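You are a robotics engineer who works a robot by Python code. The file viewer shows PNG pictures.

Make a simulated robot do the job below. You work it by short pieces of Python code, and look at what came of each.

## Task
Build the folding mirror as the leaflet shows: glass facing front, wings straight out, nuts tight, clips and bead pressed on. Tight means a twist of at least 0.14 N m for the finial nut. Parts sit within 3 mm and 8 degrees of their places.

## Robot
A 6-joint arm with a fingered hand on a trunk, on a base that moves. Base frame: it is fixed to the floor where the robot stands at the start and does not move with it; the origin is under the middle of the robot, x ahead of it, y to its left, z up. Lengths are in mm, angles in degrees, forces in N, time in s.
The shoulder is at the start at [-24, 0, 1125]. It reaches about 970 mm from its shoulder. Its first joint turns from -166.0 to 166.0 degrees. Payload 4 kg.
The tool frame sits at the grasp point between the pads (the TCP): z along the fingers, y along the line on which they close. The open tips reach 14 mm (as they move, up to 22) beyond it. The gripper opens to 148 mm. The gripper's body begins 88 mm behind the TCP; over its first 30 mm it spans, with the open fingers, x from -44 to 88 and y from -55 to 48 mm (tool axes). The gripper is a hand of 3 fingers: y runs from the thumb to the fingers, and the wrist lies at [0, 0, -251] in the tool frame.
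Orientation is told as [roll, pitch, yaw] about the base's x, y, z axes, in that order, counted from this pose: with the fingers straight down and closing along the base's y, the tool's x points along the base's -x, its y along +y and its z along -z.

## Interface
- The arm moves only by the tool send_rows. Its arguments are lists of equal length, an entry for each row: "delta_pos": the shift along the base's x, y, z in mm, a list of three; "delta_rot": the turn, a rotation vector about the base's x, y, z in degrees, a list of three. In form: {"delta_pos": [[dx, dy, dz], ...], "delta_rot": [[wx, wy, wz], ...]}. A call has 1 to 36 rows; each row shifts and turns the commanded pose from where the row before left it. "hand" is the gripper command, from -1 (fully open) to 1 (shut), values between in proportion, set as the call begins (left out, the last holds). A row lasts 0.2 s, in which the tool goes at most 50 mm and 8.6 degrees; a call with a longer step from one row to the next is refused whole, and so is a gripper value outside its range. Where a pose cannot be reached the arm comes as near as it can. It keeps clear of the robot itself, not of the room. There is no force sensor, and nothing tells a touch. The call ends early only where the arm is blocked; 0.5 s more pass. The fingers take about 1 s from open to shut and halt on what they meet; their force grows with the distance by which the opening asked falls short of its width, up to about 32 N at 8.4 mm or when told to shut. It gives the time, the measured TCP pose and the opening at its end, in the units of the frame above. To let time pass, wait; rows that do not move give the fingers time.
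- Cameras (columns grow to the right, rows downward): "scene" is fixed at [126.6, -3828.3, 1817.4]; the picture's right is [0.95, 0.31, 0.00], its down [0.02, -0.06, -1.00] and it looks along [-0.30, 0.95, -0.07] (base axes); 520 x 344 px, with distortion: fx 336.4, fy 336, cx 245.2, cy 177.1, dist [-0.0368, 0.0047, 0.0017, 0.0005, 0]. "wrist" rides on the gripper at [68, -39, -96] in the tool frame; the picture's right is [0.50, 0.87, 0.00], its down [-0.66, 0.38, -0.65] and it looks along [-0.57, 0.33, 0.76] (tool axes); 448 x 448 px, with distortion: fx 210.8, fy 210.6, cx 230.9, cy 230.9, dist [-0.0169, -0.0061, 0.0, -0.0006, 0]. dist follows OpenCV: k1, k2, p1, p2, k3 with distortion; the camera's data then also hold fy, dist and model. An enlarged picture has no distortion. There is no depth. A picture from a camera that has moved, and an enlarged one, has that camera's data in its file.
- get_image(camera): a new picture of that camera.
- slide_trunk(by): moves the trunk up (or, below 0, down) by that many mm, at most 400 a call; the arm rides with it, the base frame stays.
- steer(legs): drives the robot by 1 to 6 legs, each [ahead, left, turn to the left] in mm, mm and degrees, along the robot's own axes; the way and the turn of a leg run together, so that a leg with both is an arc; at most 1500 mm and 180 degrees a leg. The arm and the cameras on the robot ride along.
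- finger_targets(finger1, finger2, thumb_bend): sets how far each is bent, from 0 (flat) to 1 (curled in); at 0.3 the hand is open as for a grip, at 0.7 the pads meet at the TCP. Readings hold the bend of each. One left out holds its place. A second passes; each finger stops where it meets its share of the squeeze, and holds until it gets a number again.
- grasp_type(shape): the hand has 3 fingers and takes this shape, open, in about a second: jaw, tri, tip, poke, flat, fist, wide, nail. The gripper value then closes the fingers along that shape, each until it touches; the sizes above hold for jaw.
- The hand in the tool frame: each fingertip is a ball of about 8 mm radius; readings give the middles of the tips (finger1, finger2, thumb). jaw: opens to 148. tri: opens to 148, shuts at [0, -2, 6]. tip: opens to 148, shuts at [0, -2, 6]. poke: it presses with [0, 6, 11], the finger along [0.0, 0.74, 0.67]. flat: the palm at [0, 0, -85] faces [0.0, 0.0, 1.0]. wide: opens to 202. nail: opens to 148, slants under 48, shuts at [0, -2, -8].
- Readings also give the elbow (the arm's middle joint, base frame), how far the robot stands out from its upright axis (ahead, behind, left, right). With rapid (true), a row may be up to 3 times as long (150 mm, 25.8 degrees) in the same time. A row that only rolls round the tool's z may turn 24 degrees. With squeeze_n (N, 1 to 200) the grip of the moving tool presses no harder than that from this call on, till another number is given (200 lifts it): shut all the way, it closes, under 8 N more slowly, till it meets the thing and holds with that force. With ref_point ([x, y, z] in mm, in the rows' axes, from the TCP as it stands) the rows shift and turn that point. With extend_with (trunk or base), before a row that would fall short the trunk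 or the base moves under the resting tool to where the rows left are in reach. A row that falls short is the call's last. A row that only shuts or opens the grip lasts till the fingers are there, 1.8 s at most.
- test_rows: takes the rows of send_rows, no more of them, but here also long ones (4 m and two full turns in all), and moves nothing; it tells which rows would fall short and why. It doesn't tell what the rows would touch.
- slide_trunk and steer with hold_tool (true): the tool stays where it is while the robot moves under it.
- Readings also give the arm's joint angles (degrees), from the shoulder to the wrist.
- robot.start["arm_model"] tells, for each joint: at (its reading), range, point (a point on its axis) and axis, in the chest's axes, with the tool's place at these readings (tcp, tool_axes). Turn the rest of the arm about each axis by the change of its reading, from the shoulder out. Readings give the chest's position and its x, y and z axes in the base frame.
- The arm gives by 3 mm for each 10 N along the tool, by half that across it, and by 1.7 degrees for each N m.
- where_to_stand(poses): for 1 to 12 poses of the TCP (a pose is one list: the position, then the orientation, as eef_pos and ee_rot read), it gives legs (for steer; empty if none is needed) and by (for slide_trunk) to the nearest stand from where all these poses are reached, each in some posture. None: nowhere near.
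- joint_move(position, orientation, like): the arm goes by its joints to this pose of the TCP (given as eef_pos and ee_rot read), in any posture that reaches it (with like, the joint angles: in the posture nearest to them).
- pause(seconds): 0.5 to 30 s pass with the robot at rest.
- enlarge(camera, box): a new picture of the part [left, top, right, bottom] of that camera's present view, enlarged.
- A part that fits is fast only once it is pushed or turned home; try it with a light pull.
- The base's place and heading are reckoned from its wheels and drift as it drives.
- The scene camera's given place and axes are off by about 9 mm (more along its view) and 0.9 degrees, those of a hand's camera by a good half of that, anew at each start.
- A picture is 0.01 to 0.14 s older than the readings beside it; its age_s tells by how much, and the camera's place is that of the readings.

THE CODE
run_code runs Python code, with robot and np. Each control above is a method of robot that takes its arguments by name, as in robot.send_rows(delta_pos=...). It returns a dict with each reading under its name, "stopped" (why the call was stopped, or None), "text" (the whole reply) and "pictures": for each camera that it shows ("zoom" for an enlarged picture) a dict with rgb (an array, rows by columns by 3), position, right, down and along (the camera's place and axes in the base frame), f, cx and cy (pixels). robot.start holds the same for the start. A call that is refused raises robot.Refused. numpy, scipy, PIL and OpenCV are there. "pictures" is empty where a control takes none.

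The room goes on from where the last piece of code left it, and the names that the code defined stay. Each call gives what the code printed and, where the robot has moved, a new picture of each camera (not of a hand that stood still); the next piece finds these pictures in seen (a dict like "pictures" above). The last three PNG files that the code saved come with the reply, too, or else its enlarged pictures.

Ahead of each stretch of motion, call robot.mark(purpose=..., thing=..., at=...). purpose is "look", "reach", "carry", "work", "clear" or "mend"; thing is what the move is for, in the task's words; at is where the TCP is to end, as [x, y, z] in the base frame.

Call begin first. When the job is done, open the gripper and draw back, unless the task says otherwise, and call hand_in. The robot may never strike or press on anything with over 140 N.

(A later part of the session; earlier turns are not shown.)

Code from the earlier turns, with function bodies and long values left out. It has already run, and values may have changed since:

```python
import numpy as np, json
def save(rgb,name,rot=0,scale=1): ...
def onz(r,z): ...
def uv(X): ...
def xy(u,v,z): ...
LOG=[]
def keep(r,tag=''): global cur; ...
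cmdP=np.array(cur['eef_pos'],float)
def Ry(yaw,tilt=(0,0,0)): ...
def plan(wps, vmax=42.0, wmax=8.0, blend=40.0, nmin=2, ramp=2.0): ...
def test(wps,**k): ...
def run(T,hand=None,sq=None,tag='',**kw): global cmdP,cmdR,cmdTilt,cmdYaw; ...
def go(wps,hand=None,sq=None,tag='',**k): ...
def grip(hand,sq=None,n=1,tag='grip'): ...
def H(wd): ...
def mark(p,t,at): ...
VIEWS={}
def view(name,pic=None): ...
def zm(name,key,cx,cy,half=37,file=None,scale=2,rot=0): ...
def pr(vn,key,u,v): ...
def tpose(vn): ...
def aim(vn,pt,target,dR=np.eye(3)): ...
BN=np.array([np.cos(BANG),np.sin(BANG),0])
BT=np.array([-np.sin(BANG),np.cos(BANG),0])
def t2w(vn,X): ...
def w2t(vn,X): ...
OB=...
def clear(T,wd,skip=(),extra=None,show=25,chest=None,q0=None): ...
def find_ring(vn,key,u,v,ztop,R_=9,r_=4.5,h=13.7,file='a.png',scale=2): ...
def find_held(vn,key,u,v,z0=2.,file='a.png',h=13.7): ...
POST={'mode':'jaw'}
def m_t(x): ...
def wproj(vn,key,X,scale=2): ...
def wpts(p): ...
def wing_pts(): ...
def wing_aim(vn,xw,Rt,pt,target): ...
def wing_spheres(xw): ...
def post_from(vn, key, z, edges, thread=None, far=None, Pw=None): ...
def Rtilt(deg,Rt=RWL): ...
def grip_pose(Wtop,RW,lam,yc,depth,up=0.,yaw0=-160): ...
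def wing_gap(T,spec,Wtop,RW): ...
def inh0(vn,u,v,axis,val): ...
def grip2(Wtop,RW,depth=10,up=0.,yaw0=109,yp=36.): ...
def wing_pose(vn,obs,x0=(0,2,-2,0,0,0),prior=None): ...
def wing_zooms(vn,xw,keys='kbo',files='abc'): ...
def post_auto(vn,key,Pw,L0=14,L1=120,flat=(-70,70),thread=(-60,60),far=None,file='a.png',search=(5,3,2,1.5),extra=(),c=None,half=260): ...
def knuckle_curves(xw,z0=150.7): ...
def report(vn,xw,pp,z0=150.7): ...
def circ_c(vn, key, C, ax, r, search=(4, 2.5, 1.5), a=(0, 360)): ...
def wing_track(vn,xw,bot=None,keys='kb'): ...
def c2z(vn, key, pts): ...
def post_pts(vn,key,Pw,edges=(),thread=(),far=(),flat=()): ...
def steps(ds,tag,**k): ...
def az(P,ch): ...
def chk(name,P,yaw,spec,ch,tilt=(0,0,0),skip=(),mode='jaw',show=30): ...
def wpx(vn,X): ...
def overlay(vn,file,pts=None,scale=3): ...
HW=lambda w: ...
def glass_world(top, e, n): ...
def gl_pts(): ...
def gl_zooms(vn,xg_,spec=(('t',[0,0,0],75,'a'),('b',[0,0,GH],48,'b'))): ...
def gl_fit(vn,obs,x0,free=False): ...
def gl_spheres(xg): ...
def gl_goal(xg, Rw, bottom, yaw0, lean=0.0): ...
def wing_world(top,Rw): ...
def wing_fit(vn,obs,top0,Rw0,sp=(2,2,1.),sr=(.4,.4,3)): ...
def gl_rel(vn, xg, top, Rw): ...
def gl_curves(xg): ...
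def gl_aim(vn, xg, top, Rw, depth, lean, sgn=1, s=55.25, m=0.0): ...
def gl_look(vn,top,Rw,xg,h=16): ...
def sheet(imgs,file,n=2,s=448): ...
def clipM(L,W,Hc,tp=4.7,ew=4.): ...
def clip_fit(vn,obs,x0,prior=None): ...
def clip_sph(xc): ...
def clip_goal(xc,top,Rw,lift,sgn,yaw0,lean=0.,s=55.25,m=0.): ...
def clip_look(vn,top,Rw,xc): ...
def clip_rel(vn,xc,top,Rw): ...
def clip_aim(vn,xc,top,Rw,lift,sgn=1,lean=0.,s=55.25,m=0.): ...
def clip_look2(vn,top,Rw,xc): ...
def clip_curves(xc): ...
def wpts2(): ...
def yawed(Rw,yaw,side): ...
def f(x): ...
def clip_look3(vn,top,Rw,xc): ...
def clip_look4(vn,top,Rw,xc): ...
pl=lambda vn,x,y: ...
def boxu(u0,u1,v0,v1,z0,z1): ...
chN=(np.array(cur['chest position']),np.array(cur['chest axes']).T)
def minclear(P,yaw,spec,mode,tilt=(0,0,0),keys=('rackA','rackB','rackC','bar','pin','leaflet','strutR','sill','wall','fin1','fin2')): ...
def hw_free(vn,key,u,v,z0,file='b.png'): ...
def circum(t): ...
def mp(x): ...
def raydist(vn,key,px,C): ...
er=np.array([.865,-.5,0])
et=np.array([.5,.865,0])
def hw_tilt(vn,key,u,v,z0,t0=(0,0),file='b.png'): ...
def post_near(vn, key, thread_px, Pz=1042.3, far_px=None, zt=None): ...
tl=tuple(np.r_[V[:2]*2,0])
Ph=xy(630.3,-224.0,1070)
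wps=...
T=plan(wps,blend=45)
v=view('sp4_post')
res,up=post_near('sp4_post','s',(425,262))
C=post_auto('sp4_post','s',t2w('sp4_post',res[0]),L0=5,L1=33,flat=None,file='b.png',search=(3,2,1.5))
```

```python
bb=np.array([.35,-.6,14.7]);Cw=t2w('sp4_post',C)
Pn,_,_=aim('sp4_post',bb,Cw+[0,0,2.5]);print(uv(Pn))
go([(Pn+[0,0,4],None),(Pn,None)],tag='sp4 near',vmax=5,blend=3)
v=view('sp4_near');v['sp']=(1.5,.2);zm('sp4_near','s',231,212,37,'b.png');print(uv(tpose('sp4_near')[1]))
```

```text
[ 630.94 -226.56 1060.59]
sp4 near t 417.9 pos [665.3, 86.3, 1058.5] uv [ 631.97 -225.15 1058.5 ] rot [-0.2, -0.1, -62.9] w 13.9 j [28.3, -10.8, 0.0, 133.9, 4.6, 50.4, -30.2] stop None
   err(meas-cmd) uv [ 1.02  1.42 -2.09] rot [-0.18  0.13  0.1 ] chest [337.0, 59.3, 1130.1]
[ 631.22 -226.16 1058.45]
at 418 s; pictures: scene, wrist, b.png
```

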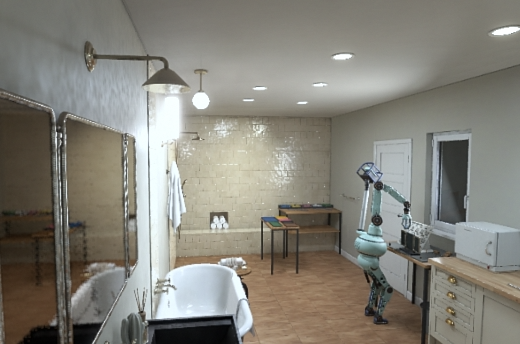

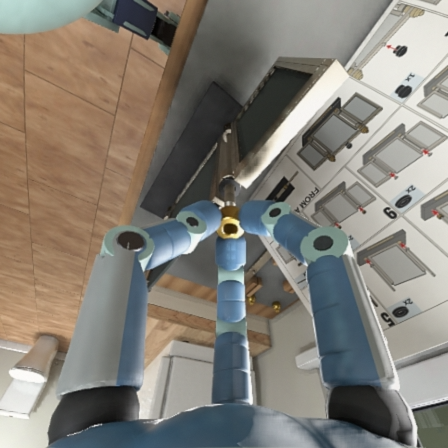

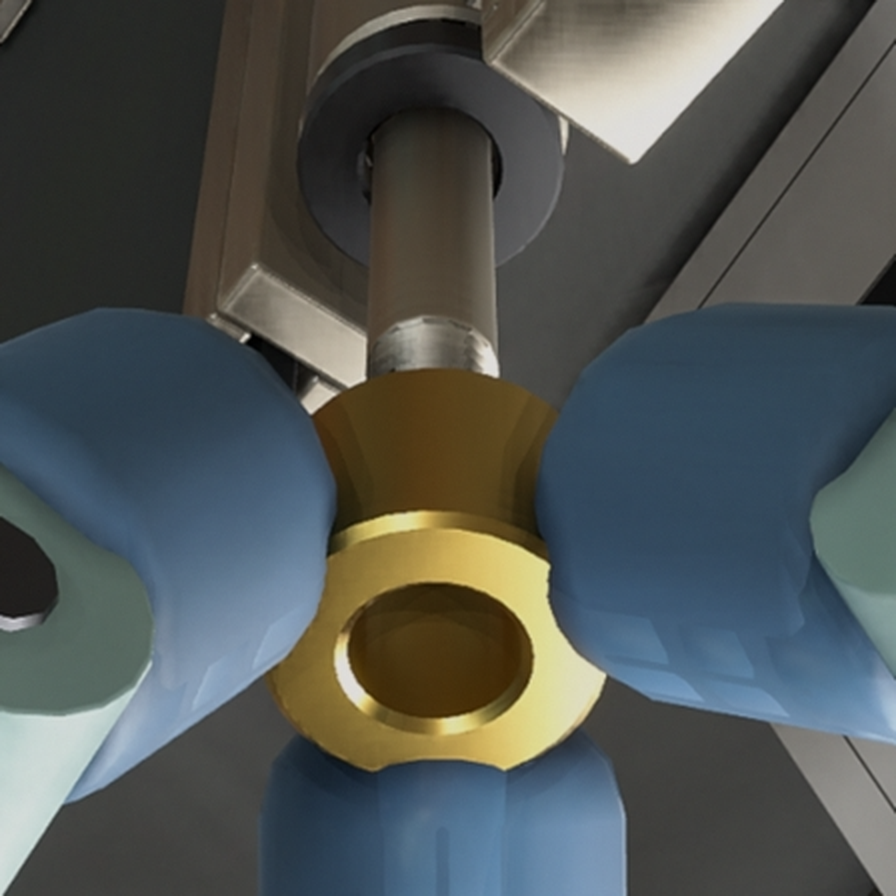

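```python
b=find_held('sp4_near','s',433,657,z0=1.,file='a.png')
res,up=post_near('sp4_near','s',(432,316));print(res,up)
C=post_auto('sp4_near','s',t2w('sp4_near',res[0]),L0=8,L1=33,flat=None,file='b.png',search=(3,2,1.5))
print((C-b)@er,(C-b)@et)
```

```text
held [ 1.02 -1.1   0.6  -0.59 -0.52] rms 0.31 bottom [ 0.89 -0.96 14.3 ]
[array([ 0.22, -0.82, 16.15])] [-0. -0. -1.]
post [ 0.35 -0.92 16.15] uv [ 630.25 -225.82 1042.3 ] r 3.97 rms 0.23
-0.48416600405673205 -0.2327300296493682
at 418 s; pictures: a.png, b.png
```

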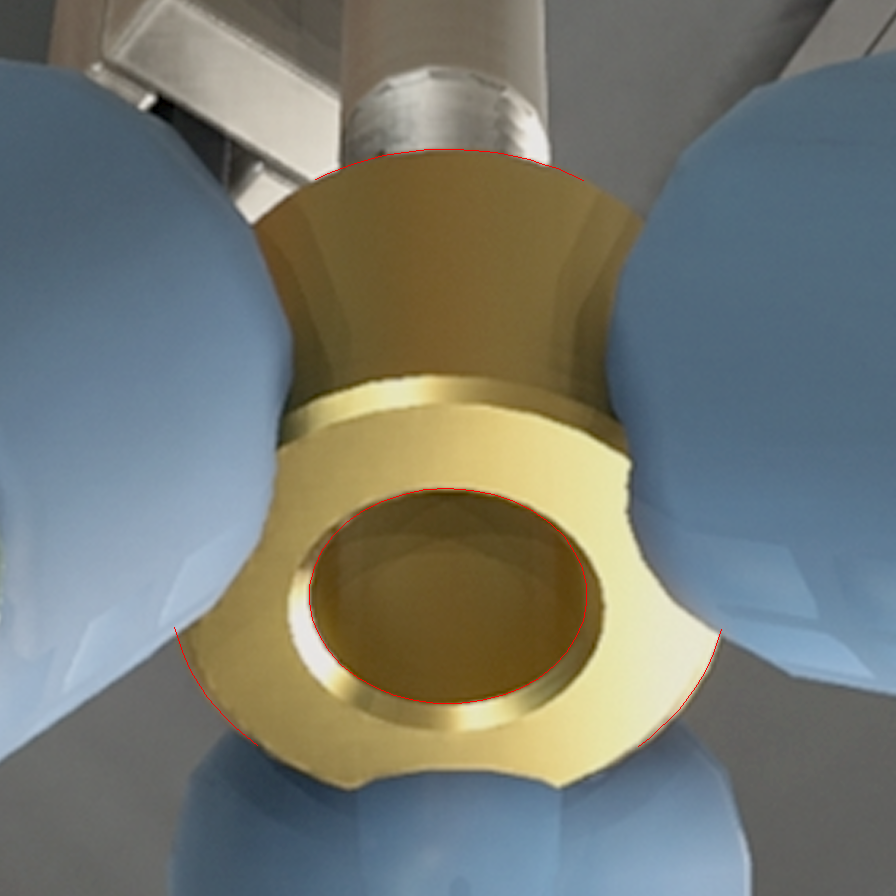

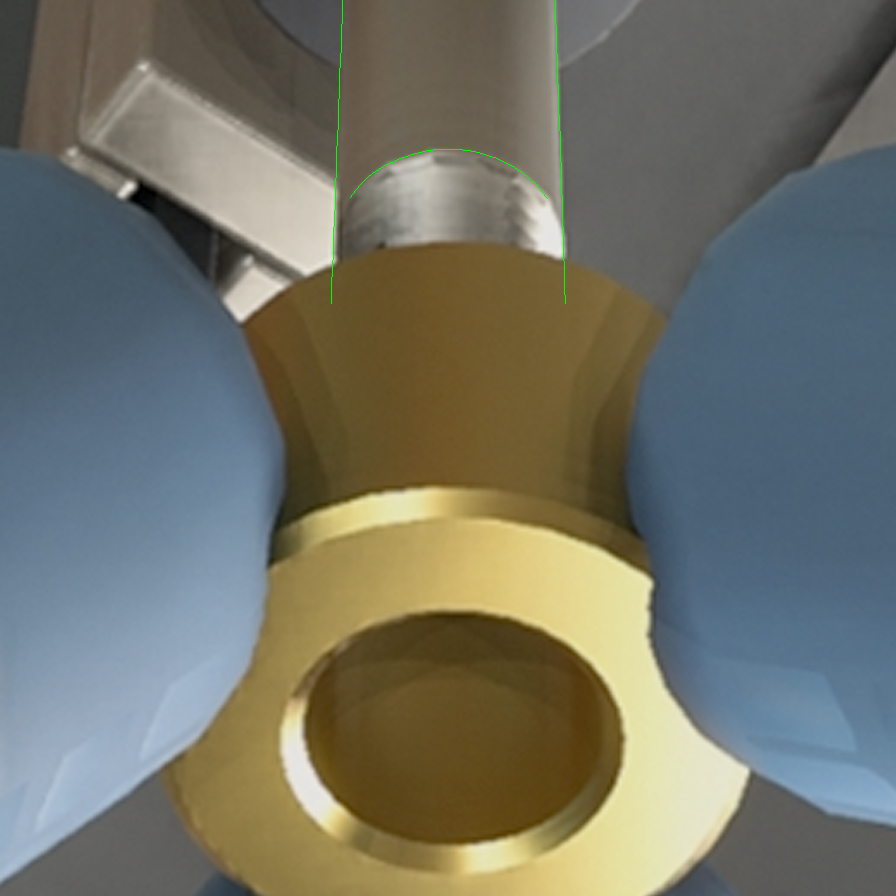

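```python
mark('carry','spacer',cmdP+[0,0,-20])
steps([[0,0,-2],[0,0,-4],[0,0,-6]],'sp4 in')
v=view('sp4_in');v['sp']=(1.5,.2);zm('sp4_in','s',231,212,37,'b.png');b=find_held('sp4_in','s',433,657,z0=1.,file=None)
```

```text
sp4 in t 419.0 pos [665.7, 84.2, 1052.9] uv [ 631.37 -227.2  1052.9 ] rot [-0.2, -0.1, -62.9] w 13.9 j [28.3, -10.1, 0.0, 134.4, 4.6, 49.1, -30.2] stop None
   err(meas-cmd) uv [ 0.43 -0.64 -1.69] rot [-0.18  0.13  0.1 ] chest [337.1, 59.3, 1130.1]
held [ 0.92 -1.06  0.7  -0.61 -0.34] rms 0.29 bottom [ 0.84 -0.91 14.4 ]
at 419 s; pictures: scene, wrist, b.png
```

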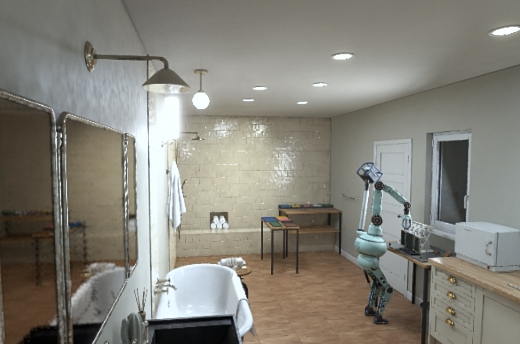

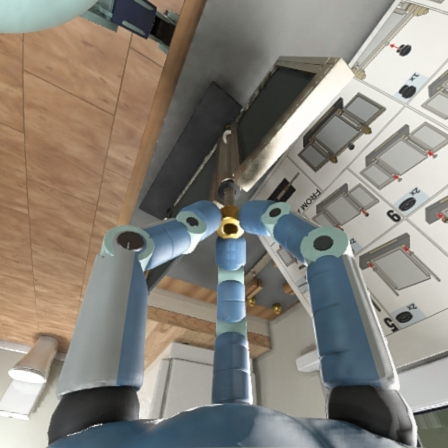

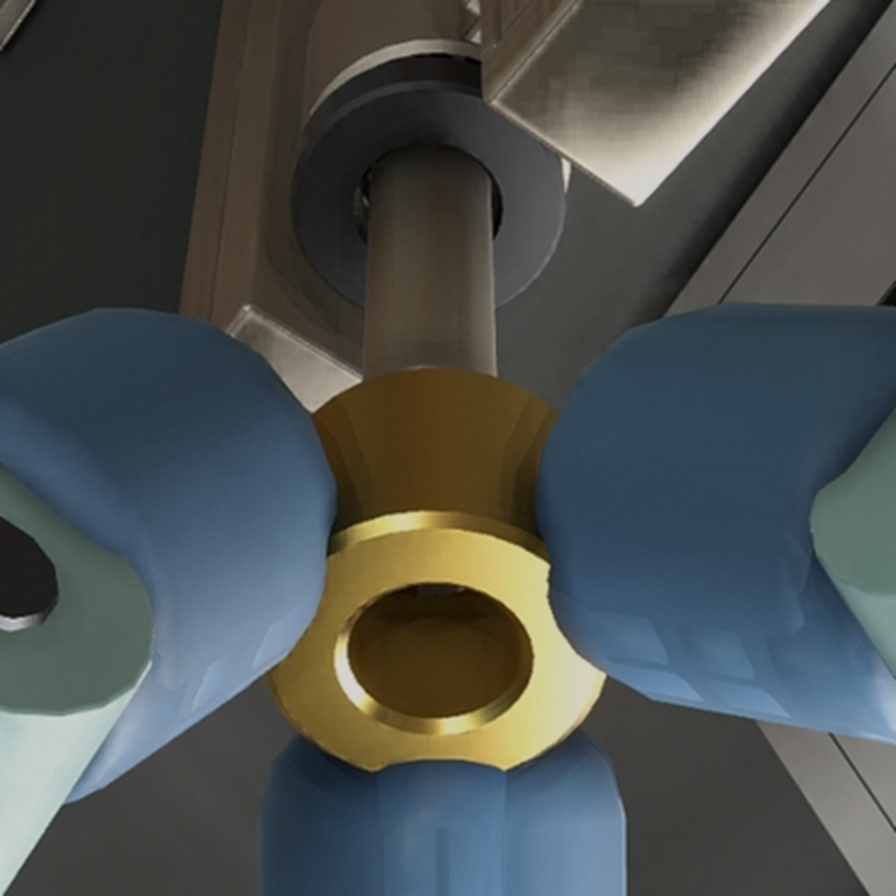

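```python
steps([[0,0,-3],[0,0,-8],[0,0,-12],[0,0,-15]],'sp4 low')
mark('clear','spacer',cmdP)
grip(H(27),None,1,'sp4 rel')
v=view('sp4_rel');v['sp']=(1.5,.2);zm('sp4_rel','s',231,212,37,'b.png')
```

```text
sp4 low t 420.0 pos [666.9, 83.1, 1037.2] uv [ 631.94 -228.72 1037.2 ] rot [-0.2, -0.1, -62.9] w 13.8 j [28.3, -8.5, 0.0, 135.8, 4.9, 46.2, -30.6] stop None
   err(meas-cmd) uv [ 1.   -2.16 -2.39] rot [-0.18  0.13  0.1 ] chest [337.1, 59.3, 1130.1]
sp4 rel t 421.0 pos [666.7, 83.0, 1037.5] uv [ 631.72 -228.72 1037.5 ] rot [-0.2, -0.1, -62.9] w 27.7 j [28.3, -8.6, 0.0, 135.8, 4.9, 46.2, -30.6] stop None
   err(meas-cmd) uv [ 0.77 -2.16 -2.09] rot [-0.18  0.13  0.1 ] chest [336.9, 59.3, 1130.1]
at 421 s; pictures: scene, wrist, b.png
```

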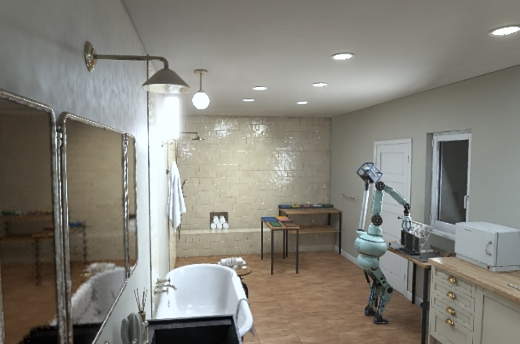

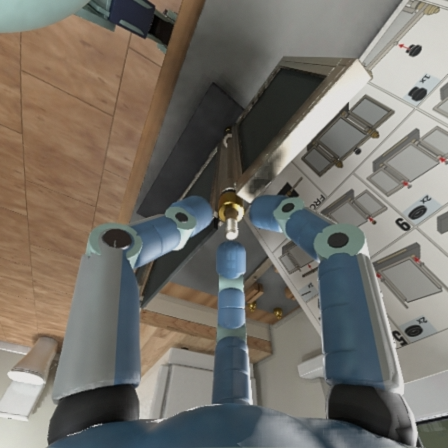

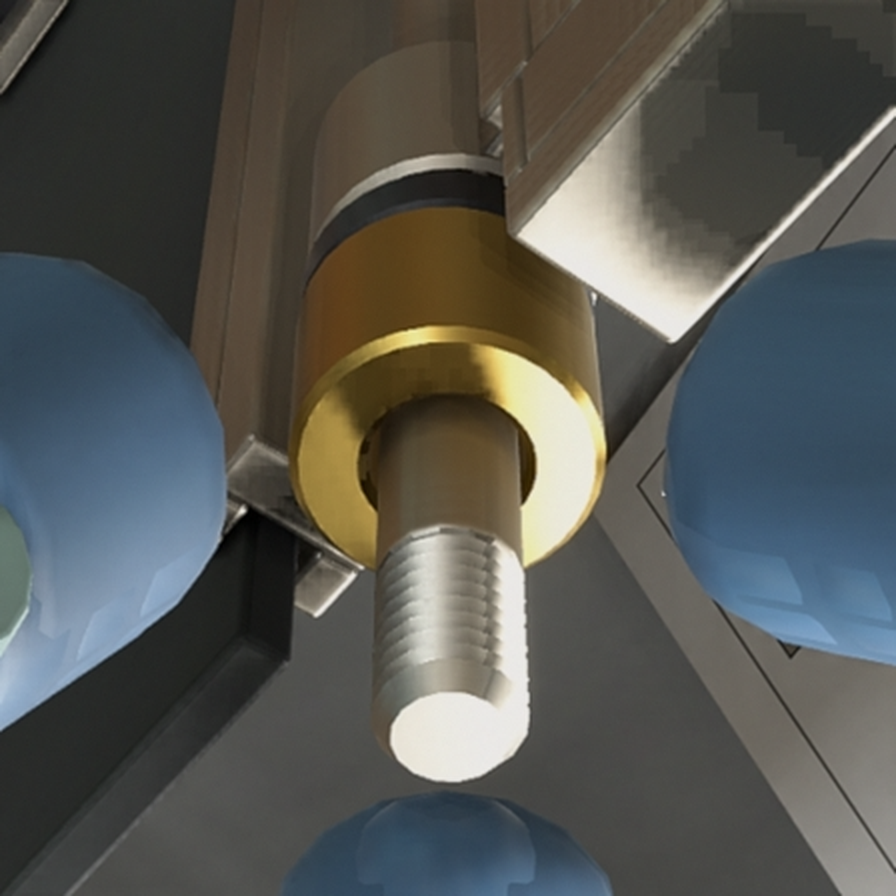

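```python
S1=xy(593.5,-527.6,0);POST['mode']='jaw'
def fdir(yaw,k):
    a=np.radians((30,150,270)[k]);return Ry(yaw,(0,0,0))@np.array([np.cos(a),np.sin(a),0])
res=[]
for k in range(3):
  for yaw in range(-200,41,5):
    e=fdir(yaw,k)
    if e@BT<0.1: continue
    for D in (26,30,34,38,42):
        P=S1-e*D+[0,0,829.5];w=2*(D+9+4)
        m=min(minclear(P,yaw,ww,'jaw',keys=('wR','base','postR','frame'))[0] for ww in (w,(w+16)/2,16))
        md=min(minclear(P+[0,0,dz]-e*0,yaw,w,'jaw',keys=('wR','base','postR','frame'))[0] for dz in (10,20,30,45))
        res.append((round(m,1),round(md,1),D,k,yaw))
for D in (26,30,34,38,42):
    print(D,sorted([r for r in res if r[2]==D],reverse=True)[:6])
print(OB['wR'])
```

```text
26 [(np.float64(2.0), np.float64(1.6), 26, 2, -200), (np.float64(2.0), np.float64(1.6), 26, 1, 40), (np.float64(2.0), np.float64(1.6), 26, 0, -80), (np.float64(1.1), np.float64(0.7), 26, 2, -110), (np.float64(1.1), np.float64(0.7), 26, 0, 10), (np.float64(0.8), np.float64(0.5), 26, 2, -115)]
30 [(np.float64(4.2), np.float64(3.8), 30, 1, 35), (np.float64(4.2), np.float64(3.8), 30, 0, -85), (np.float64(3.4), np.float64(3.0), 30, 2, -105), (np.float64(3.4), np.float64(3.0), 30, 0, 15), (np.float64(2.8), np.float64(2.8), 30, 2, -110), (np.float64(2.8), np.float64(2.8), 30, 0, 10)]
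34 [(np.float64(6.2), np.float64(5.8), 34, 1, 30), (np.float64(6.2), np.float64(5.8), 34, 0, -90), (np.float64(5.5), np.float64(5.2), 34, 2, -100), (np.float64(5.5), np.float64(5.2), 34, 0, 20), (np.float64(5.0), np.float64(4.7), 34, 2, -105), (np.float64(5.0), np.float64(4.7), 34, 0, 15)]
38 [(np.float64(8.1), np.float64(7.7), 38, 1, 25), (np.float64(8.1), np.float64(7.7), 38, 0, -95), (np.float64(7.5), np.float64(7.2), 38, 0, 25), (np.float64(6.8), np.float64(6.5), 38, 2, -100), (np.float64(6.8), np.float64(6.5), 38, 0, 20), (np.float64(6.4), np.float64(6.1), 38, 1, 30)]
42 [(np.float64(9.7), np.float64(9.4), 42, 1, 20), (np.float64(9.3), np.float64(9.0), 42, 0, 30), (np.float64(8.6), np.float64(8.3), 42, 0, 25), (np.float64(8.0), np.float64(7.7), 42, 1, 25), (np.float64(8.0), np.float64(7.7), 42, 0, -95), (np.float64(7.9), np.float64(7.5), 42, 1, 15)]
(array([ 741.36, -133.58,  935.49]), array([ 5.9, 44.9, 83.2]), array([[-0.94, -0.33, -0.  ],
       [-0.33,  0.94,  0.01],
       [ 0.  ,  0.01, -1.  ]]))
at 421 s; pictures: none, as the robot has not moved
```

```python
yS=25.;eS=fdir(yS,1);DS=38.
Pg=S1-eS*DS+[0,0,830]
Ph=Pg-BT*10+[0,0,36]
P0=cmdP.copy()
wps=[(P0+[0,0,32],None),(xy(600,-400,1095),-25),(Pg-BT*35+[0,0,255],15),(Pg-BT*25+[0,0,130],yS),(Ph,yS)]
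T=plan(wps,blend=45);clear(T[:4],28,chest=chN,q0=cur['joint angles'],show=40);clear(T[3:],102,chest=chN,q0=cur['joint angles'],show=40);test(wps,blend=45)
print(T[:5].round())
```

```text
clearance {'postL': (6.3, 1.5, 'finger'), 'wL': (6.4, 0.0, 'finger'), 'glass': (10.0, 0.0, 'finger'), 'frame': (17.8, 0.0, 'finger')} rows 3 | q min [ 28. -11.   0. 129.   5.  46. -51.] max [ 38.  -9.   0. 136.   6.  54. -30.]
clearance {'wR': (15.9, 15.0, 'finger'), 'postL': (21.0, 0.0, 'finger')} rows 15 | q min [  38.   -9.    0.   94.    6.   34. -164.] max [ 71.  38.   0. 129.  12.  63. -51.]
18 rows: every row is in reach
fingertips at the last pose, as now bent (base frame): [[728.0, -240.0, 858.0], [762.0, -224.0, 858.0], [759.0, -262.0, 858.0]]
[[ 665.   85. 1040.  -63.    0.    0.    0.]
 [ 665.   85. 1050.  -63.    0.    0.    0.]
 [ 670.   69. 1071.  -60.    0.    0.    0.]
 [ 680.   36. 1078.  -52.    0.    0.    0.]
 [ 690.    2. 1083.  -44.    0.    0.    0.]]
at 421 s; pictures: scene, wrist
```

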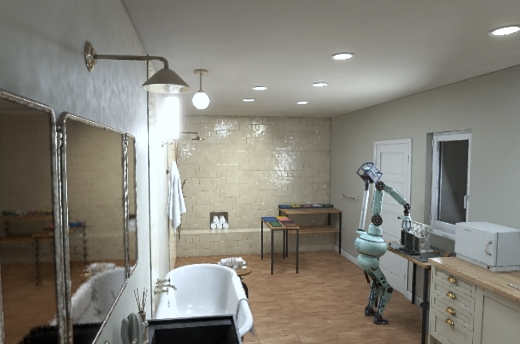

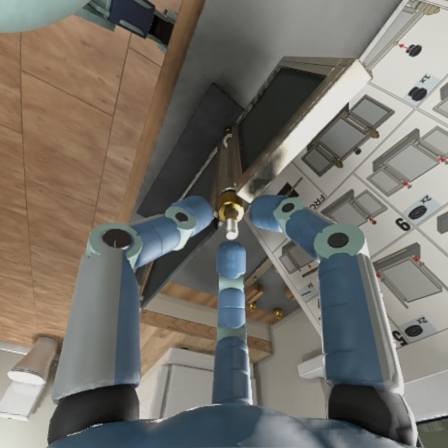

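```python
yS=19.;eS=fdir(yS,1);DS=41.
Pg=S1-eS*DS+[0,0,830]
chk('g',Pg,yS,108,chN,show=40)
Ph=Pg-BT*10+[0,0,36]
mark('clear','spacer',P0+[0,0,34])
go([(P0+[0,0,34],None)],tag='clear sp4',vmax=20)
wps=[(xy(600,-400,1095),-25),(Pg-BT*35+[0,0,255],5),(Pg-BT*25+[0,0,130],yS-3),(Ph,yS)]
T=plan(wps,blend=45);clear(T,108,chest=chN,q0=cur['joint angles'],show=40);test(wps,blend=45)
```

```text
g          err 0.0 [  66.   41.    0.  107.   14.   29. -160.] {'wR': (9, 'body')}
clear sp4 t 422.1 pos [665.1, 82.8, 1072.9] uv [ 630.2  -228.17 1072.9 ] rot [-0.1, -0.1, -62.9] w 27.0 j [28.8, -12.1, 0.0, 132.6, 4.5, 53.0, -30.4] stop None
   err(meas-cmd) uv [-0.74 -1.61 -0.69] rot [-0.13  0.04  0.1 ] chest [336.9, 59.3, 1130.1]
clearance {'wR': (17.2, 16.0, 'body'), 'postL': (22.6, 2.5, 'finger')} rows 16 | q min [  28.  -12.    0.   95.    5.   34. -159.] max [ 71.  38.   0. 132.  13.  62. -30.]
16 rows: every row is in reach
fingertips at the last pose, as now bent (base frame): [[724.0, -237.0, 858.0], [758.0, -225.0, 858.0], [752.0, -261.0, 859.0]]
at 422 s; pictures: scene, wrist
```

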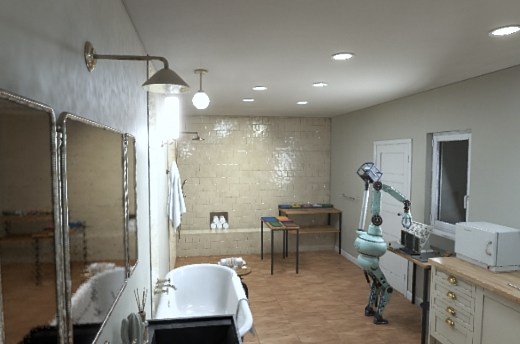

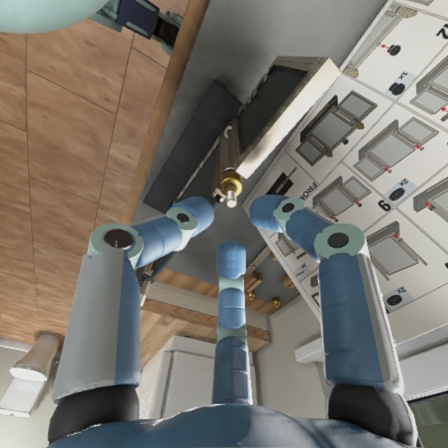

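```python
mark('reach','spacer',Pg)
r=run(T,hand=H(108),sq=6,tag='over sp1')
v=view('sp1_hov');v['sp']=(1.5,.2);save(v['pic']['rgb'],'a.png',scale=2);print(wpx('sp1_hov',S1+[0,0,827]),cur['fingertips'])
```

```text
over sp1 t 425.7 pos [743.9, -240.9, 862.8] uv [ 553.45 -552.37  862.8 ] rot [0.0, 0.2, 18.8] w 105.9 j [67.3, 38.2, 0.0, 106.0, 12.3, 33.6, -158.4] stop None
   err(meas-cmd) uv [-0.68  0.5  -3.2 ] rot [-0.06  0.19 -0.2 ] chest [336.9, 59.3, 1130.1]
(array([[239.98, 244.43]]), array([187.97])) [[53.8, 31.6, 5.9], [-54.3, 30.8, 5.9], [-0.4, -62.6, 6.2]]
at 426 s; pictures: scene, wrist, a.png
```

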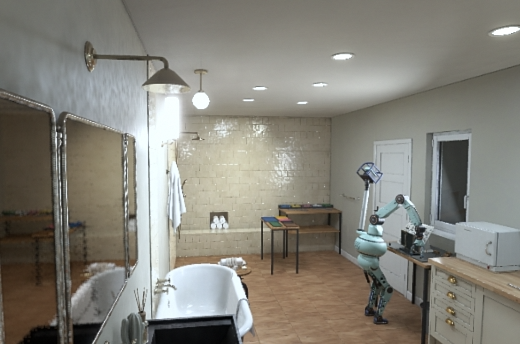

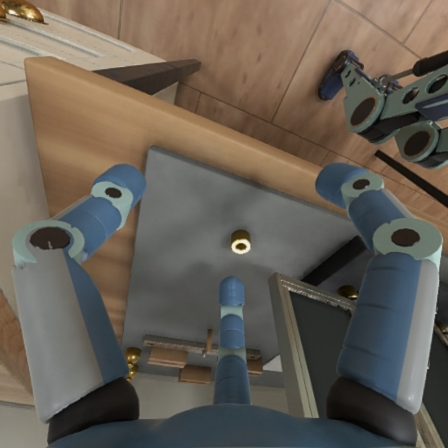

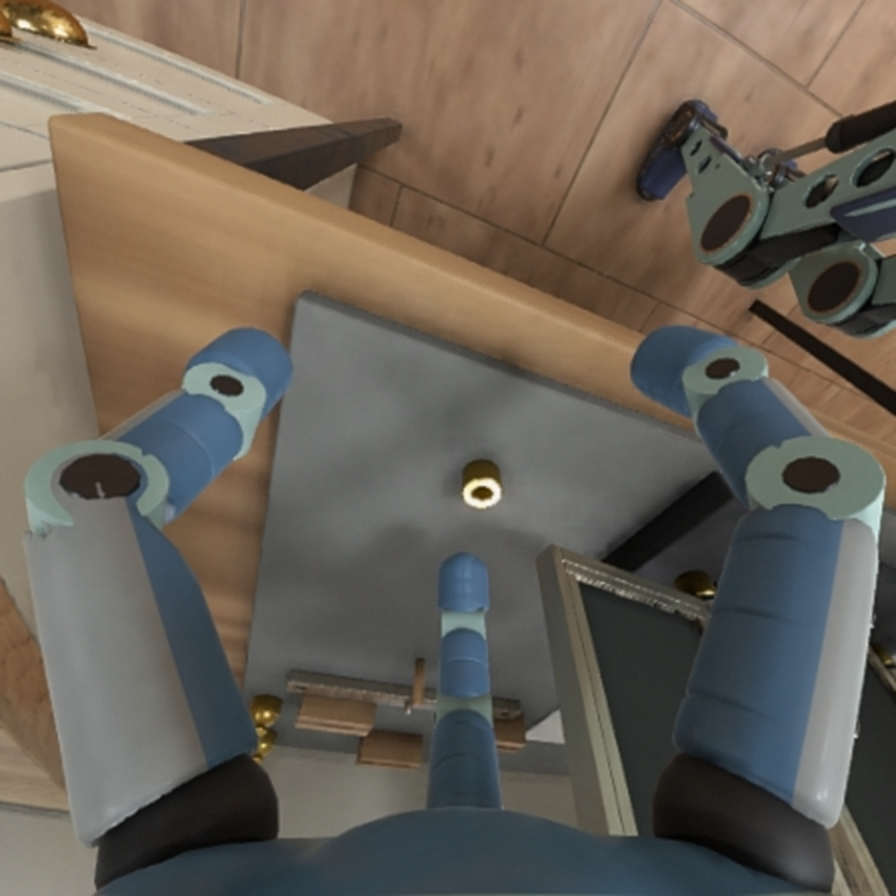

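```python
zm('sp1_hov','s',241,243,37,None)
x=find_ring('sp1_hov','s',446,487,827.7,file='a.png')
zm('sp1_hov','w',275,285,37,'b.png')
zm('sp1_hov','bar',200,355,70,'c.png')
```

```text
ring [-37.38  32.22  35.24   9.     4.76  14.08] rms 0.45 world [ 595.38 -525.85  827.63]
at 426 s; pictures: a.png, b.png, c.png
```

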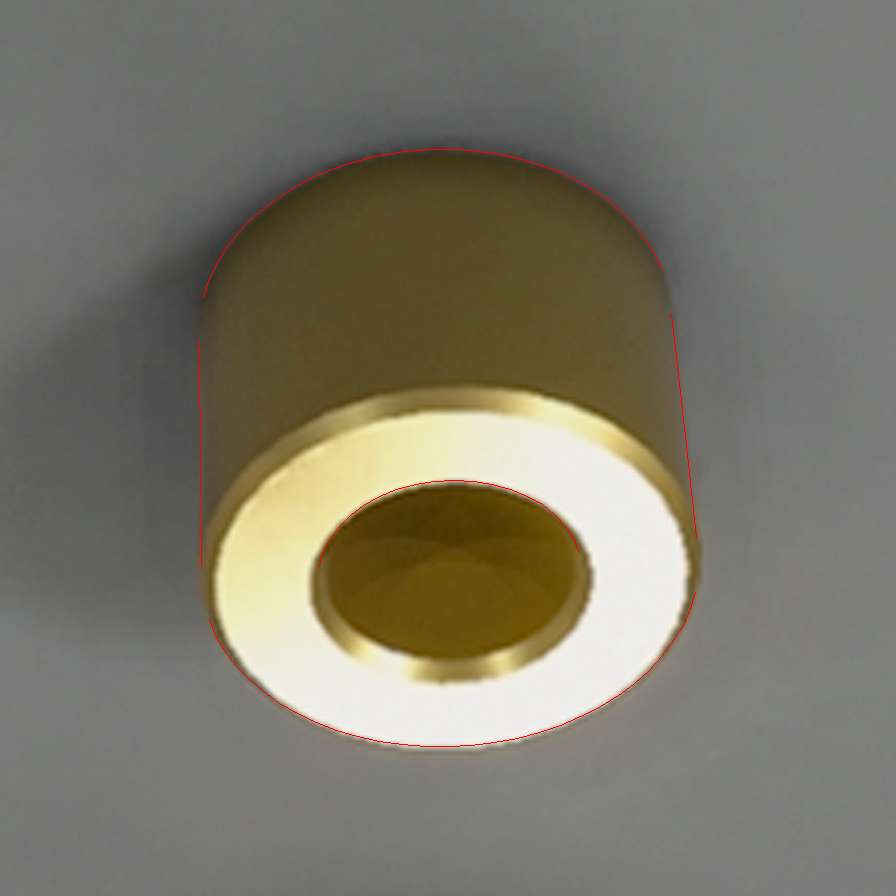

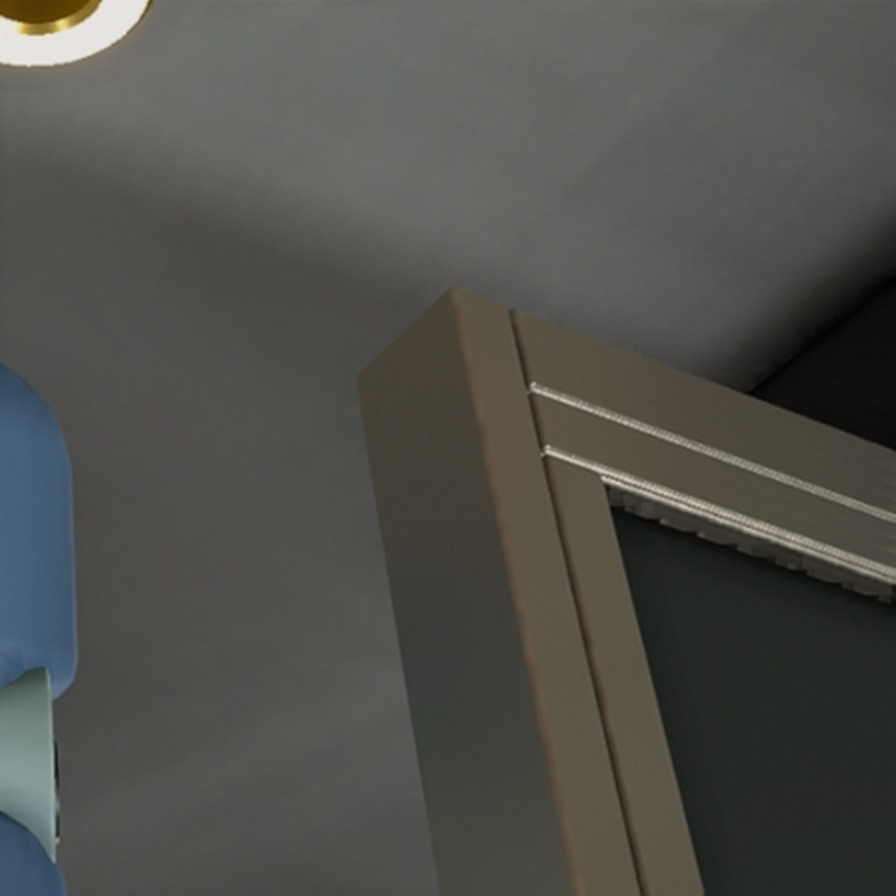

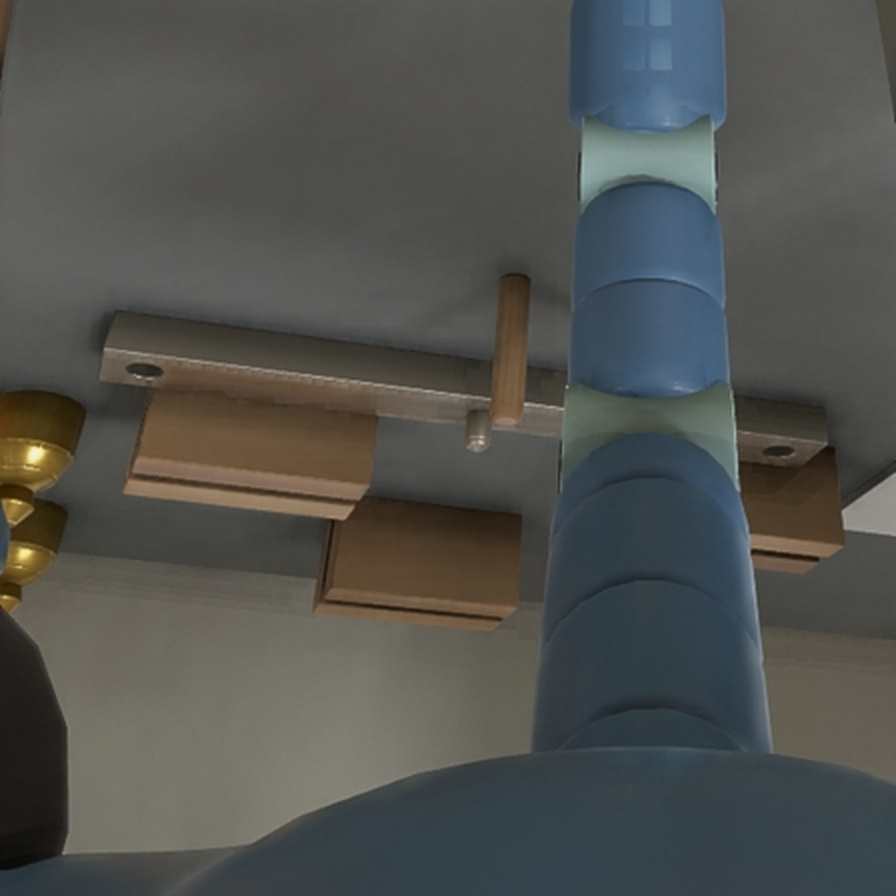

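```python
vn='sp1_hov'
for zb in (852.3,854):
  A=onz(pr(vn,'w',456,288),zb);B=onz(pr(vn,'w',359,378),zb);print(zb,uv(A),uv(B),np.linalg.norm(A-B),w2t(vn,A),w2t(vn,B))
c,h,Rb=OB['wR'];print([uv(c+Rb@(h*np.array([sx,-1,1]))) for sx in(-1,1)])
Sw=t2w(vn,x[:3]);ef=np.array([np.cos(np.radians(150)),np.sin(np.radians(150)),0])
Pg,yg,tg=aim(vn,ef*DS+[0,0,2.0],Sw);print(uv(Pg),yg,tg)
A=onz(pr(vn,'w',456,288),852.3)
Pnew=tpose(vn)[1]+(Pg-VIEWS[vn]['cmdP']);print('corner dist from hand axis',np.linalg.norm((A-Pnew)[:2]))
```

```text
852.3 [ 589.65 -498.17  852.3 ] [ 600.99 -499.62  852.3 ] 11.434564129959154 [-27.66  58.8   10.62] [-39.09  58.97  10.56]
854 [ 587.88 -499.5   854.  ] [ 599.05 -500.92  854.  ] 11.25815260440067 [-26.09  57.23   8.92] [-37.35  57.4    8.87]
[array([ 599.96, -500.11,  851.87]), array([ 588.26, -498.57,  851.88])]
[ 557.48 -541.52  832.75] 19.0 [0. 0. 0.]
corner dist from hand axis 53.73825960661158
at 426 s; pictures: none, as the robot has not moved
```

```python
mark('reach','spacer',Pg)
go([(Pg+[0,0,14],None),(Pg,None)],tag='at sp1',vmax=13,blend=10)
v=view('sp1_down');v['sp']=(1.5,.2);zm('sp1_down','s',231,277,37,'b.png');print(cur['fingertips'])
```

```text
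at sp1 t 427.0 pos [741.8, -230.2, 831.1] uv [ 556.44 -541.88  831.1 ] rot [0.0, 0.2, 18.8] w 105.9 j [66.1, 41.1, 0.0, 107.5, 13.9, 29.2, -159.1] stop None
   err(meas-cmd) uv [-1.04 -0.36 -1.65] rot [-0.06  0.19 -0.2 ] chest [337.0, 59.2, 1130.1]
[[53.8, 31.6, 5.9], [-54.3, 30.8, 5.9], [-0.4, -62.6, 6.2]]
at 427 s; pictures: scene, wrist, b.png
```

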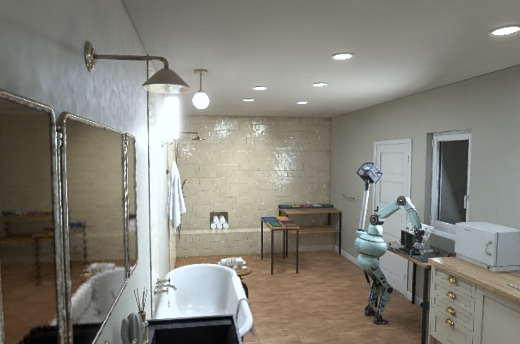

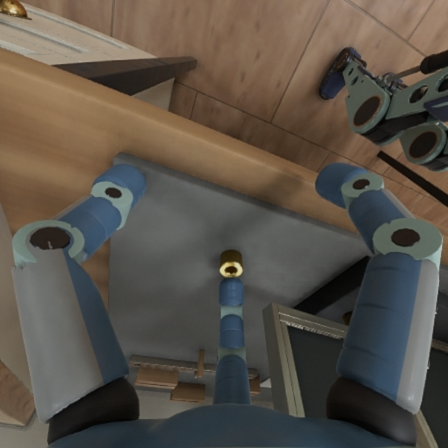

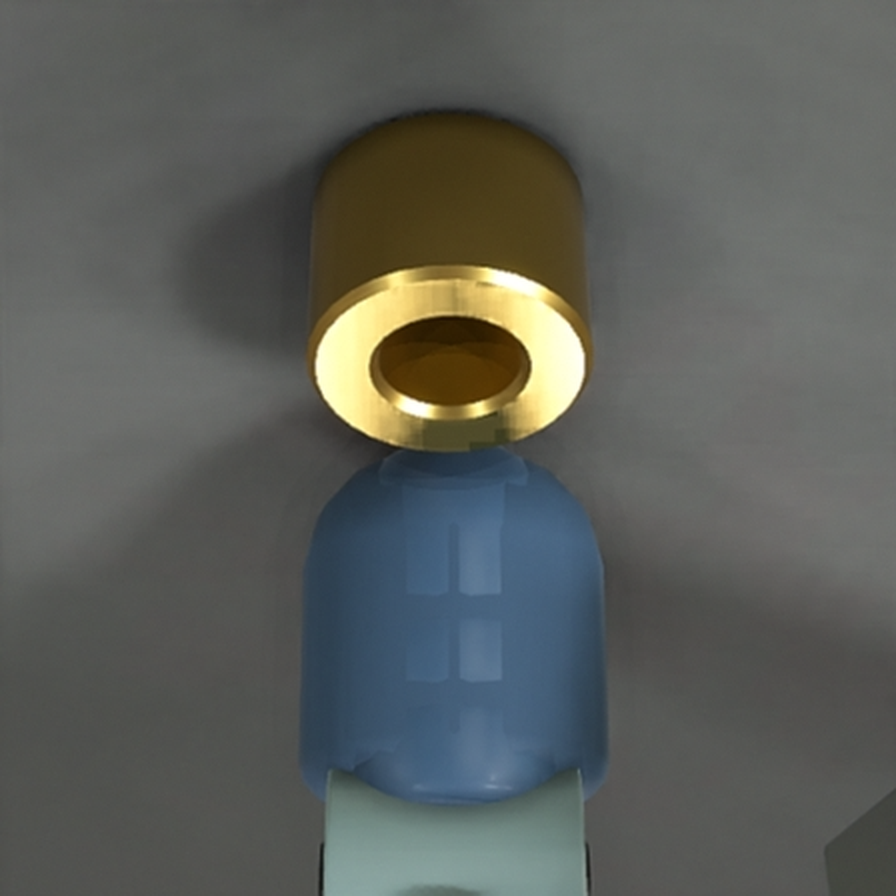

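```python
steps([[0,0,-1.5],[0,0,-1.5],[0,0,-1.5]],'sp1 draw',hand=H(56),sq=6)
v=view('sp1_draw');v['sp']=(1.5,.2);zm('sp1_draw','s',231,250,50,'b.png');print(cur['fingertips'])
```

```text
sp1 draw t 428.1 pos [741.7, -228.3, 828.6] uv [ 557.21 -540.14  828.6 ] rot [0.0, 0.2, 18.8] w 60.3 j [66.1, 41.3, 0.0, 107.5, 14.0, 29.0, -159.2] stop None
   err(meas-cmd) uv [-0.27  1.38 -2.65] rot [-0.06  0.19 -0.2 ] chest [336.9, 59.3, 1130.1]
[[33.2, 18.9, 6.7], [-34.7, 19.2, 6.2], [-0.2, -37.8, 5.5]]
at 428 s; pictures: scene, wrist, b.png
```

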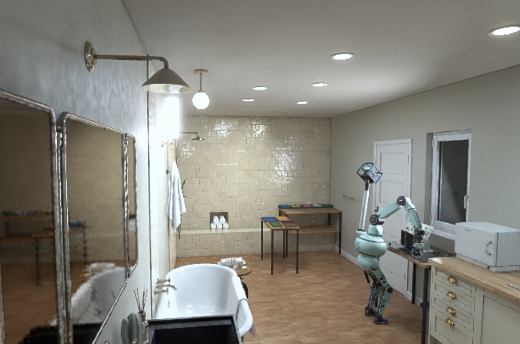

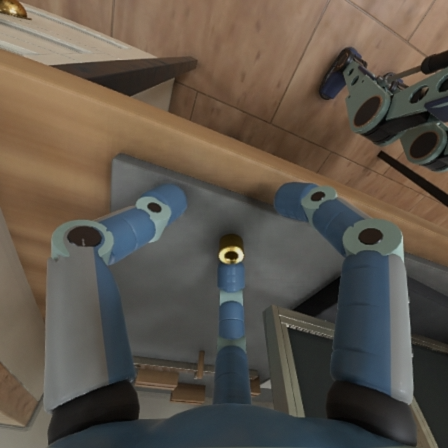

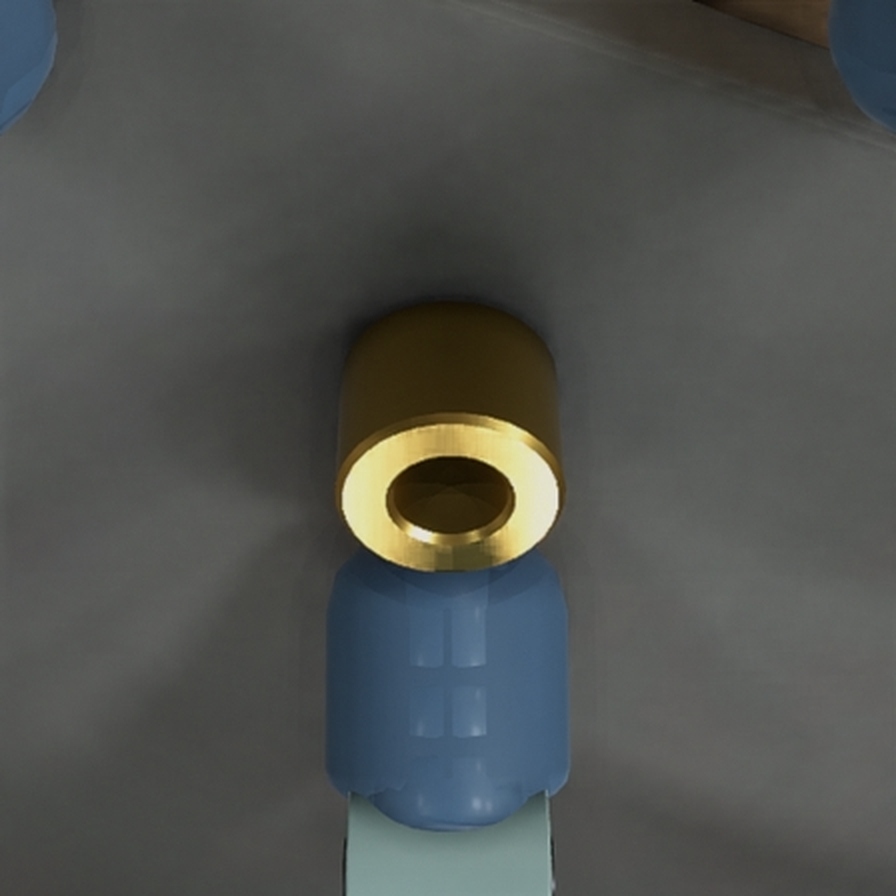

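```python
grip(1,7,1,'grip sp1')
v=view('sp1_grip');v['sp']=(1.5,.2);zm('sp1_grip','s',231,225,37,'b.png');print(cur['fingertips'])
for n in ('wa1_post','wa1_near','wa1_in','wa1_rel'): print(n,uv(VIEWS[n]['cmdP']),uv(tpose(n)[1]))
```

```text
grip sp1 t 430.3 pos [741.6, -228.3, 828.5] uv [ 557.12 -540.1   828.5 ] rot [0.0, 0.2, 18.8] w 13.1 j [66.1, 41.3, 0.0, 107.5, 14.0, 29.0, -159.2] stop None
   err(meas-cmd) uv [-0.36  1.42 -2.75] rot [-0.06  0.19 -0.2 ] chest [337.0, 59.2, 1130.1]
[[14.1, 7.4, 5.9], [-10.6, 6.7, 5.3], [0.4, -15.2, 5.5]]
wa1_post [ 608.14 -399.49 1061.4 ] [ 608.6  -400.88 1060.64]
wa1_near [ 607.54 -398.5  1046.6 ] [ 607.19 -398.77 1045.33]
wa1_in [ 608.45 -398.76 1041.  ] [ 608.06 -400.15 1039.25]
wa1_rel [ 608.45 -398.76 1036.  ] [ 608.49 -399.91 1033.86]
at 430 s; pictures: scene, wrist, b.png
```

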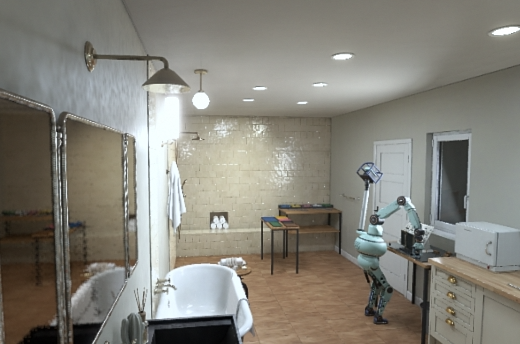

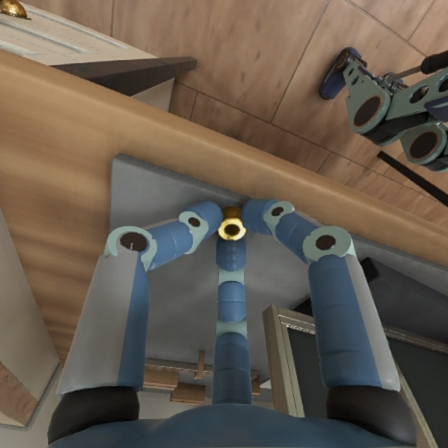

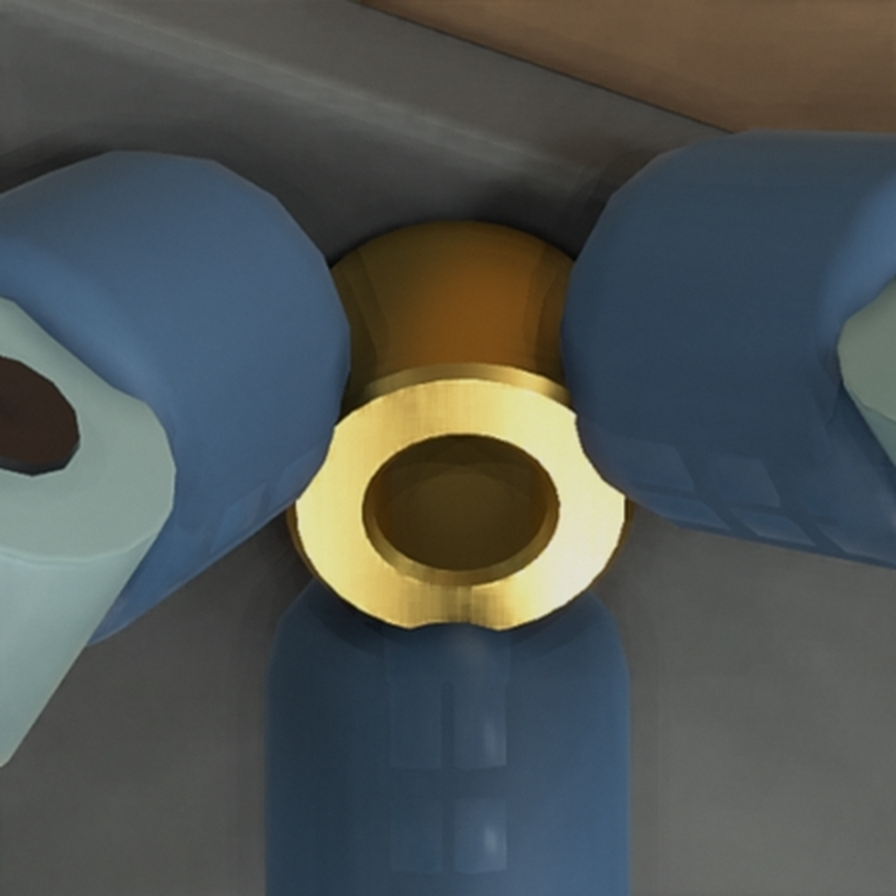

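```python
Ph=xy(608.0,-399.0,1069.5)
P0=cmdP.copy()
wps=[(P0+[0,0,30]-BT*8,None),(P0-BT*25+[0,0,140],5),(P0-BT*20+[0,0,260],-30),(xy(604,-415,1100),-63),(Ph,-66)]
T=plan(wps,blend=45);clear(T,16,chest=chN,q0=cur['joint angles'],show=40,extra=np.array([[0,0,9,11]]))
mark('carry','spacer',Ph)
r=run(T,sq=10,tag='sp1 post')
v=view('sp1_post');v['sp']=(1.5,.2);zm('sp1_post','s',231,212,37,'b.png');print(cur['fingertips'])
for t,r in LOG:
    if t.startswith('c1') or t.startswith('c2'): print(t,r['gripper_width'],r['fingertips'])
```

```text
clearance {'postR': (5.5, 15.0, 'held'), 'wR': (6.2, 0.0, 'body'), 'glass': (32.0, 15.0, 'held')} rows 15 | q min [  54.    3.    0.   97.    7.   29. -160.] max [ 71.  41.   0. 118.  14.  63. -55.]
sp1 post t 433.7 pos [723.8, -77.0, 1067.3] uv [ 609.95 -397.21 1067.3 ] rot [-0.1, 0.0, -65.8] w 13.2 j [54.2, 3.4, 0.0, 118.1, 7.4, 54.5, -54.3] stop None
   err(meas-cmd) uv [ 1.95  1.79 -2.2 ] rot [-0.04  0.09  0.2 ] chest [336.8, 59.3, 1130.1]
[[13.4, 6.2, 5.3], [-10.6, 6.7, 5.3], [-0.3, -13.8, 6.8]]
c2_hov 22.2 [[16.8, 9.1, 5.9], [-17.0, 9.5, 5.8], [0.0, -18.9, 6.3]]
c2_down 54.2 [[29.9, 17.3, 6.5], [-29.9, 16.9, 5.2], [-0.2, -34.9, 5.8]]
c2_grip 16.2 [[4.4, 4.8, 5.5], [-7.7, 5.5, 3.5], [-0.8, -18.8, 5.2]]
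c2_sq 15.2 [[3.9, 4.9, 3.8], [-6.7, 4.1, 3.0], [0.4, -17.2, 5.4]]
c2_wing 15.2 [[3.9, 3.9, 5.3], [-6.1, 4.0, 3.4], [0.4, -17.2, 5.4]]
c2_near 15.2 [[3.9, 3.9, 5.3], [-6.1, 4.0, 3.4], [0.4, -17.2, 5.4]]
c2_in 15.2 [[4.7, 3.4, 5.1], [-6.1, 4.0, 3.4], [0.4, -17.2, 5.4]]
c2_in2 15.4 [[4.7, 3.4, 5.1], [-5.1, 4.3, 1.7], [0.4, -17.2, 5.4]]
c2_in3 15.4 [[4.7, 3.4, 5.1], [-5.1, 4.3, 1.7], [0.4, -17.2, 5.4]]
c2_press 16.0 [[4.7, 3.4, 5.1], [-5.1, 4.7, 2.7], [-0.3, -18.1, 3.3]]
c2_pull 15.9 [[4.7, 3.4, 5.1], [-5.1, 4.7, 2.7], [-0.3, -18.1, 3.3]]
c2_set 15.6 [[4.7, 3.4, 5.1], [-5.1, 4.7, 2.7], [-0.3, -18.1, 3.3]]
c2_rel 31.6 [[20.8, 11.7, 5.8], [-20.2, 11.6, 6.5], [1.3, -24.4, 6.1]]
c1_hov 31.7 [[20.8, 11.7, 5.8], [-20.7, 11.7, 5.8], [-0.3, -23.0, 6.2]]
c1_down 38.7 [[23.0, 13.8, 6.7], [-24.2, 13.9, 6.0], [-0.2, -27.6, 6.4]]
c1_grip 15.5 [[14.0, 8.0, 7.8], [-15.0, 10.1, 6.1], [-0.7, -17.1, 7.0]]
c1_sq 14.4 [[4.6, 8.7, 2.8], [-6.2, 8.1, 3.1], [-0.5, -15.7, 6.8]]
c1_lift 14.3 [[4.6, 8.7, 2.8], [-6.2, 8.1, 3.1], [-0.5, -15.7, 6.8]]
c1_wing 14.3 [[4.6, 8.7, 2.8], [-6.2, 8.1, 3.1], [-0.5, -15.7, 6.8]]
c1_near 14.3 [[4.6, 8.7, 2.8], [-6.2, 8.1, 3.1], [-0.5, -15.7, 6.8]]
c1_n2 14.3 [[4.6, 8.7, 2.8], [-6.2, 8.1, 3.1], [-0.5, -15.7, 6.8]]
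c1_in 14.3 [[4.6, 8.7, 2.8], [-6.2, 8.1, 3.1], [-0.5, -15.7, 6.8]]
c1_press 14.5 [[4.6, 8.7, 2.8], [-6.1, 7.8, 1.4], [0.2, -14.1, 5.3]]
c1_pull 13.9 [[4.6, 8.7, 2.8], [-6.1, 7.8, 1.4], [0.2, -14.1, 5.3]]
c1_set 13.9 [[4.6, 8.7, 2.8], [-6.1, 7.8, 1.4], [0.2, -14.1, 5.3]]
c1_rel 33.8 [[21.7, 12.2, 6.4], [-21.5, 12.6, 6.4], [-0.3, -25.0, 6.4]]
at 434 s; pictures: scene, wrist, b.png
```

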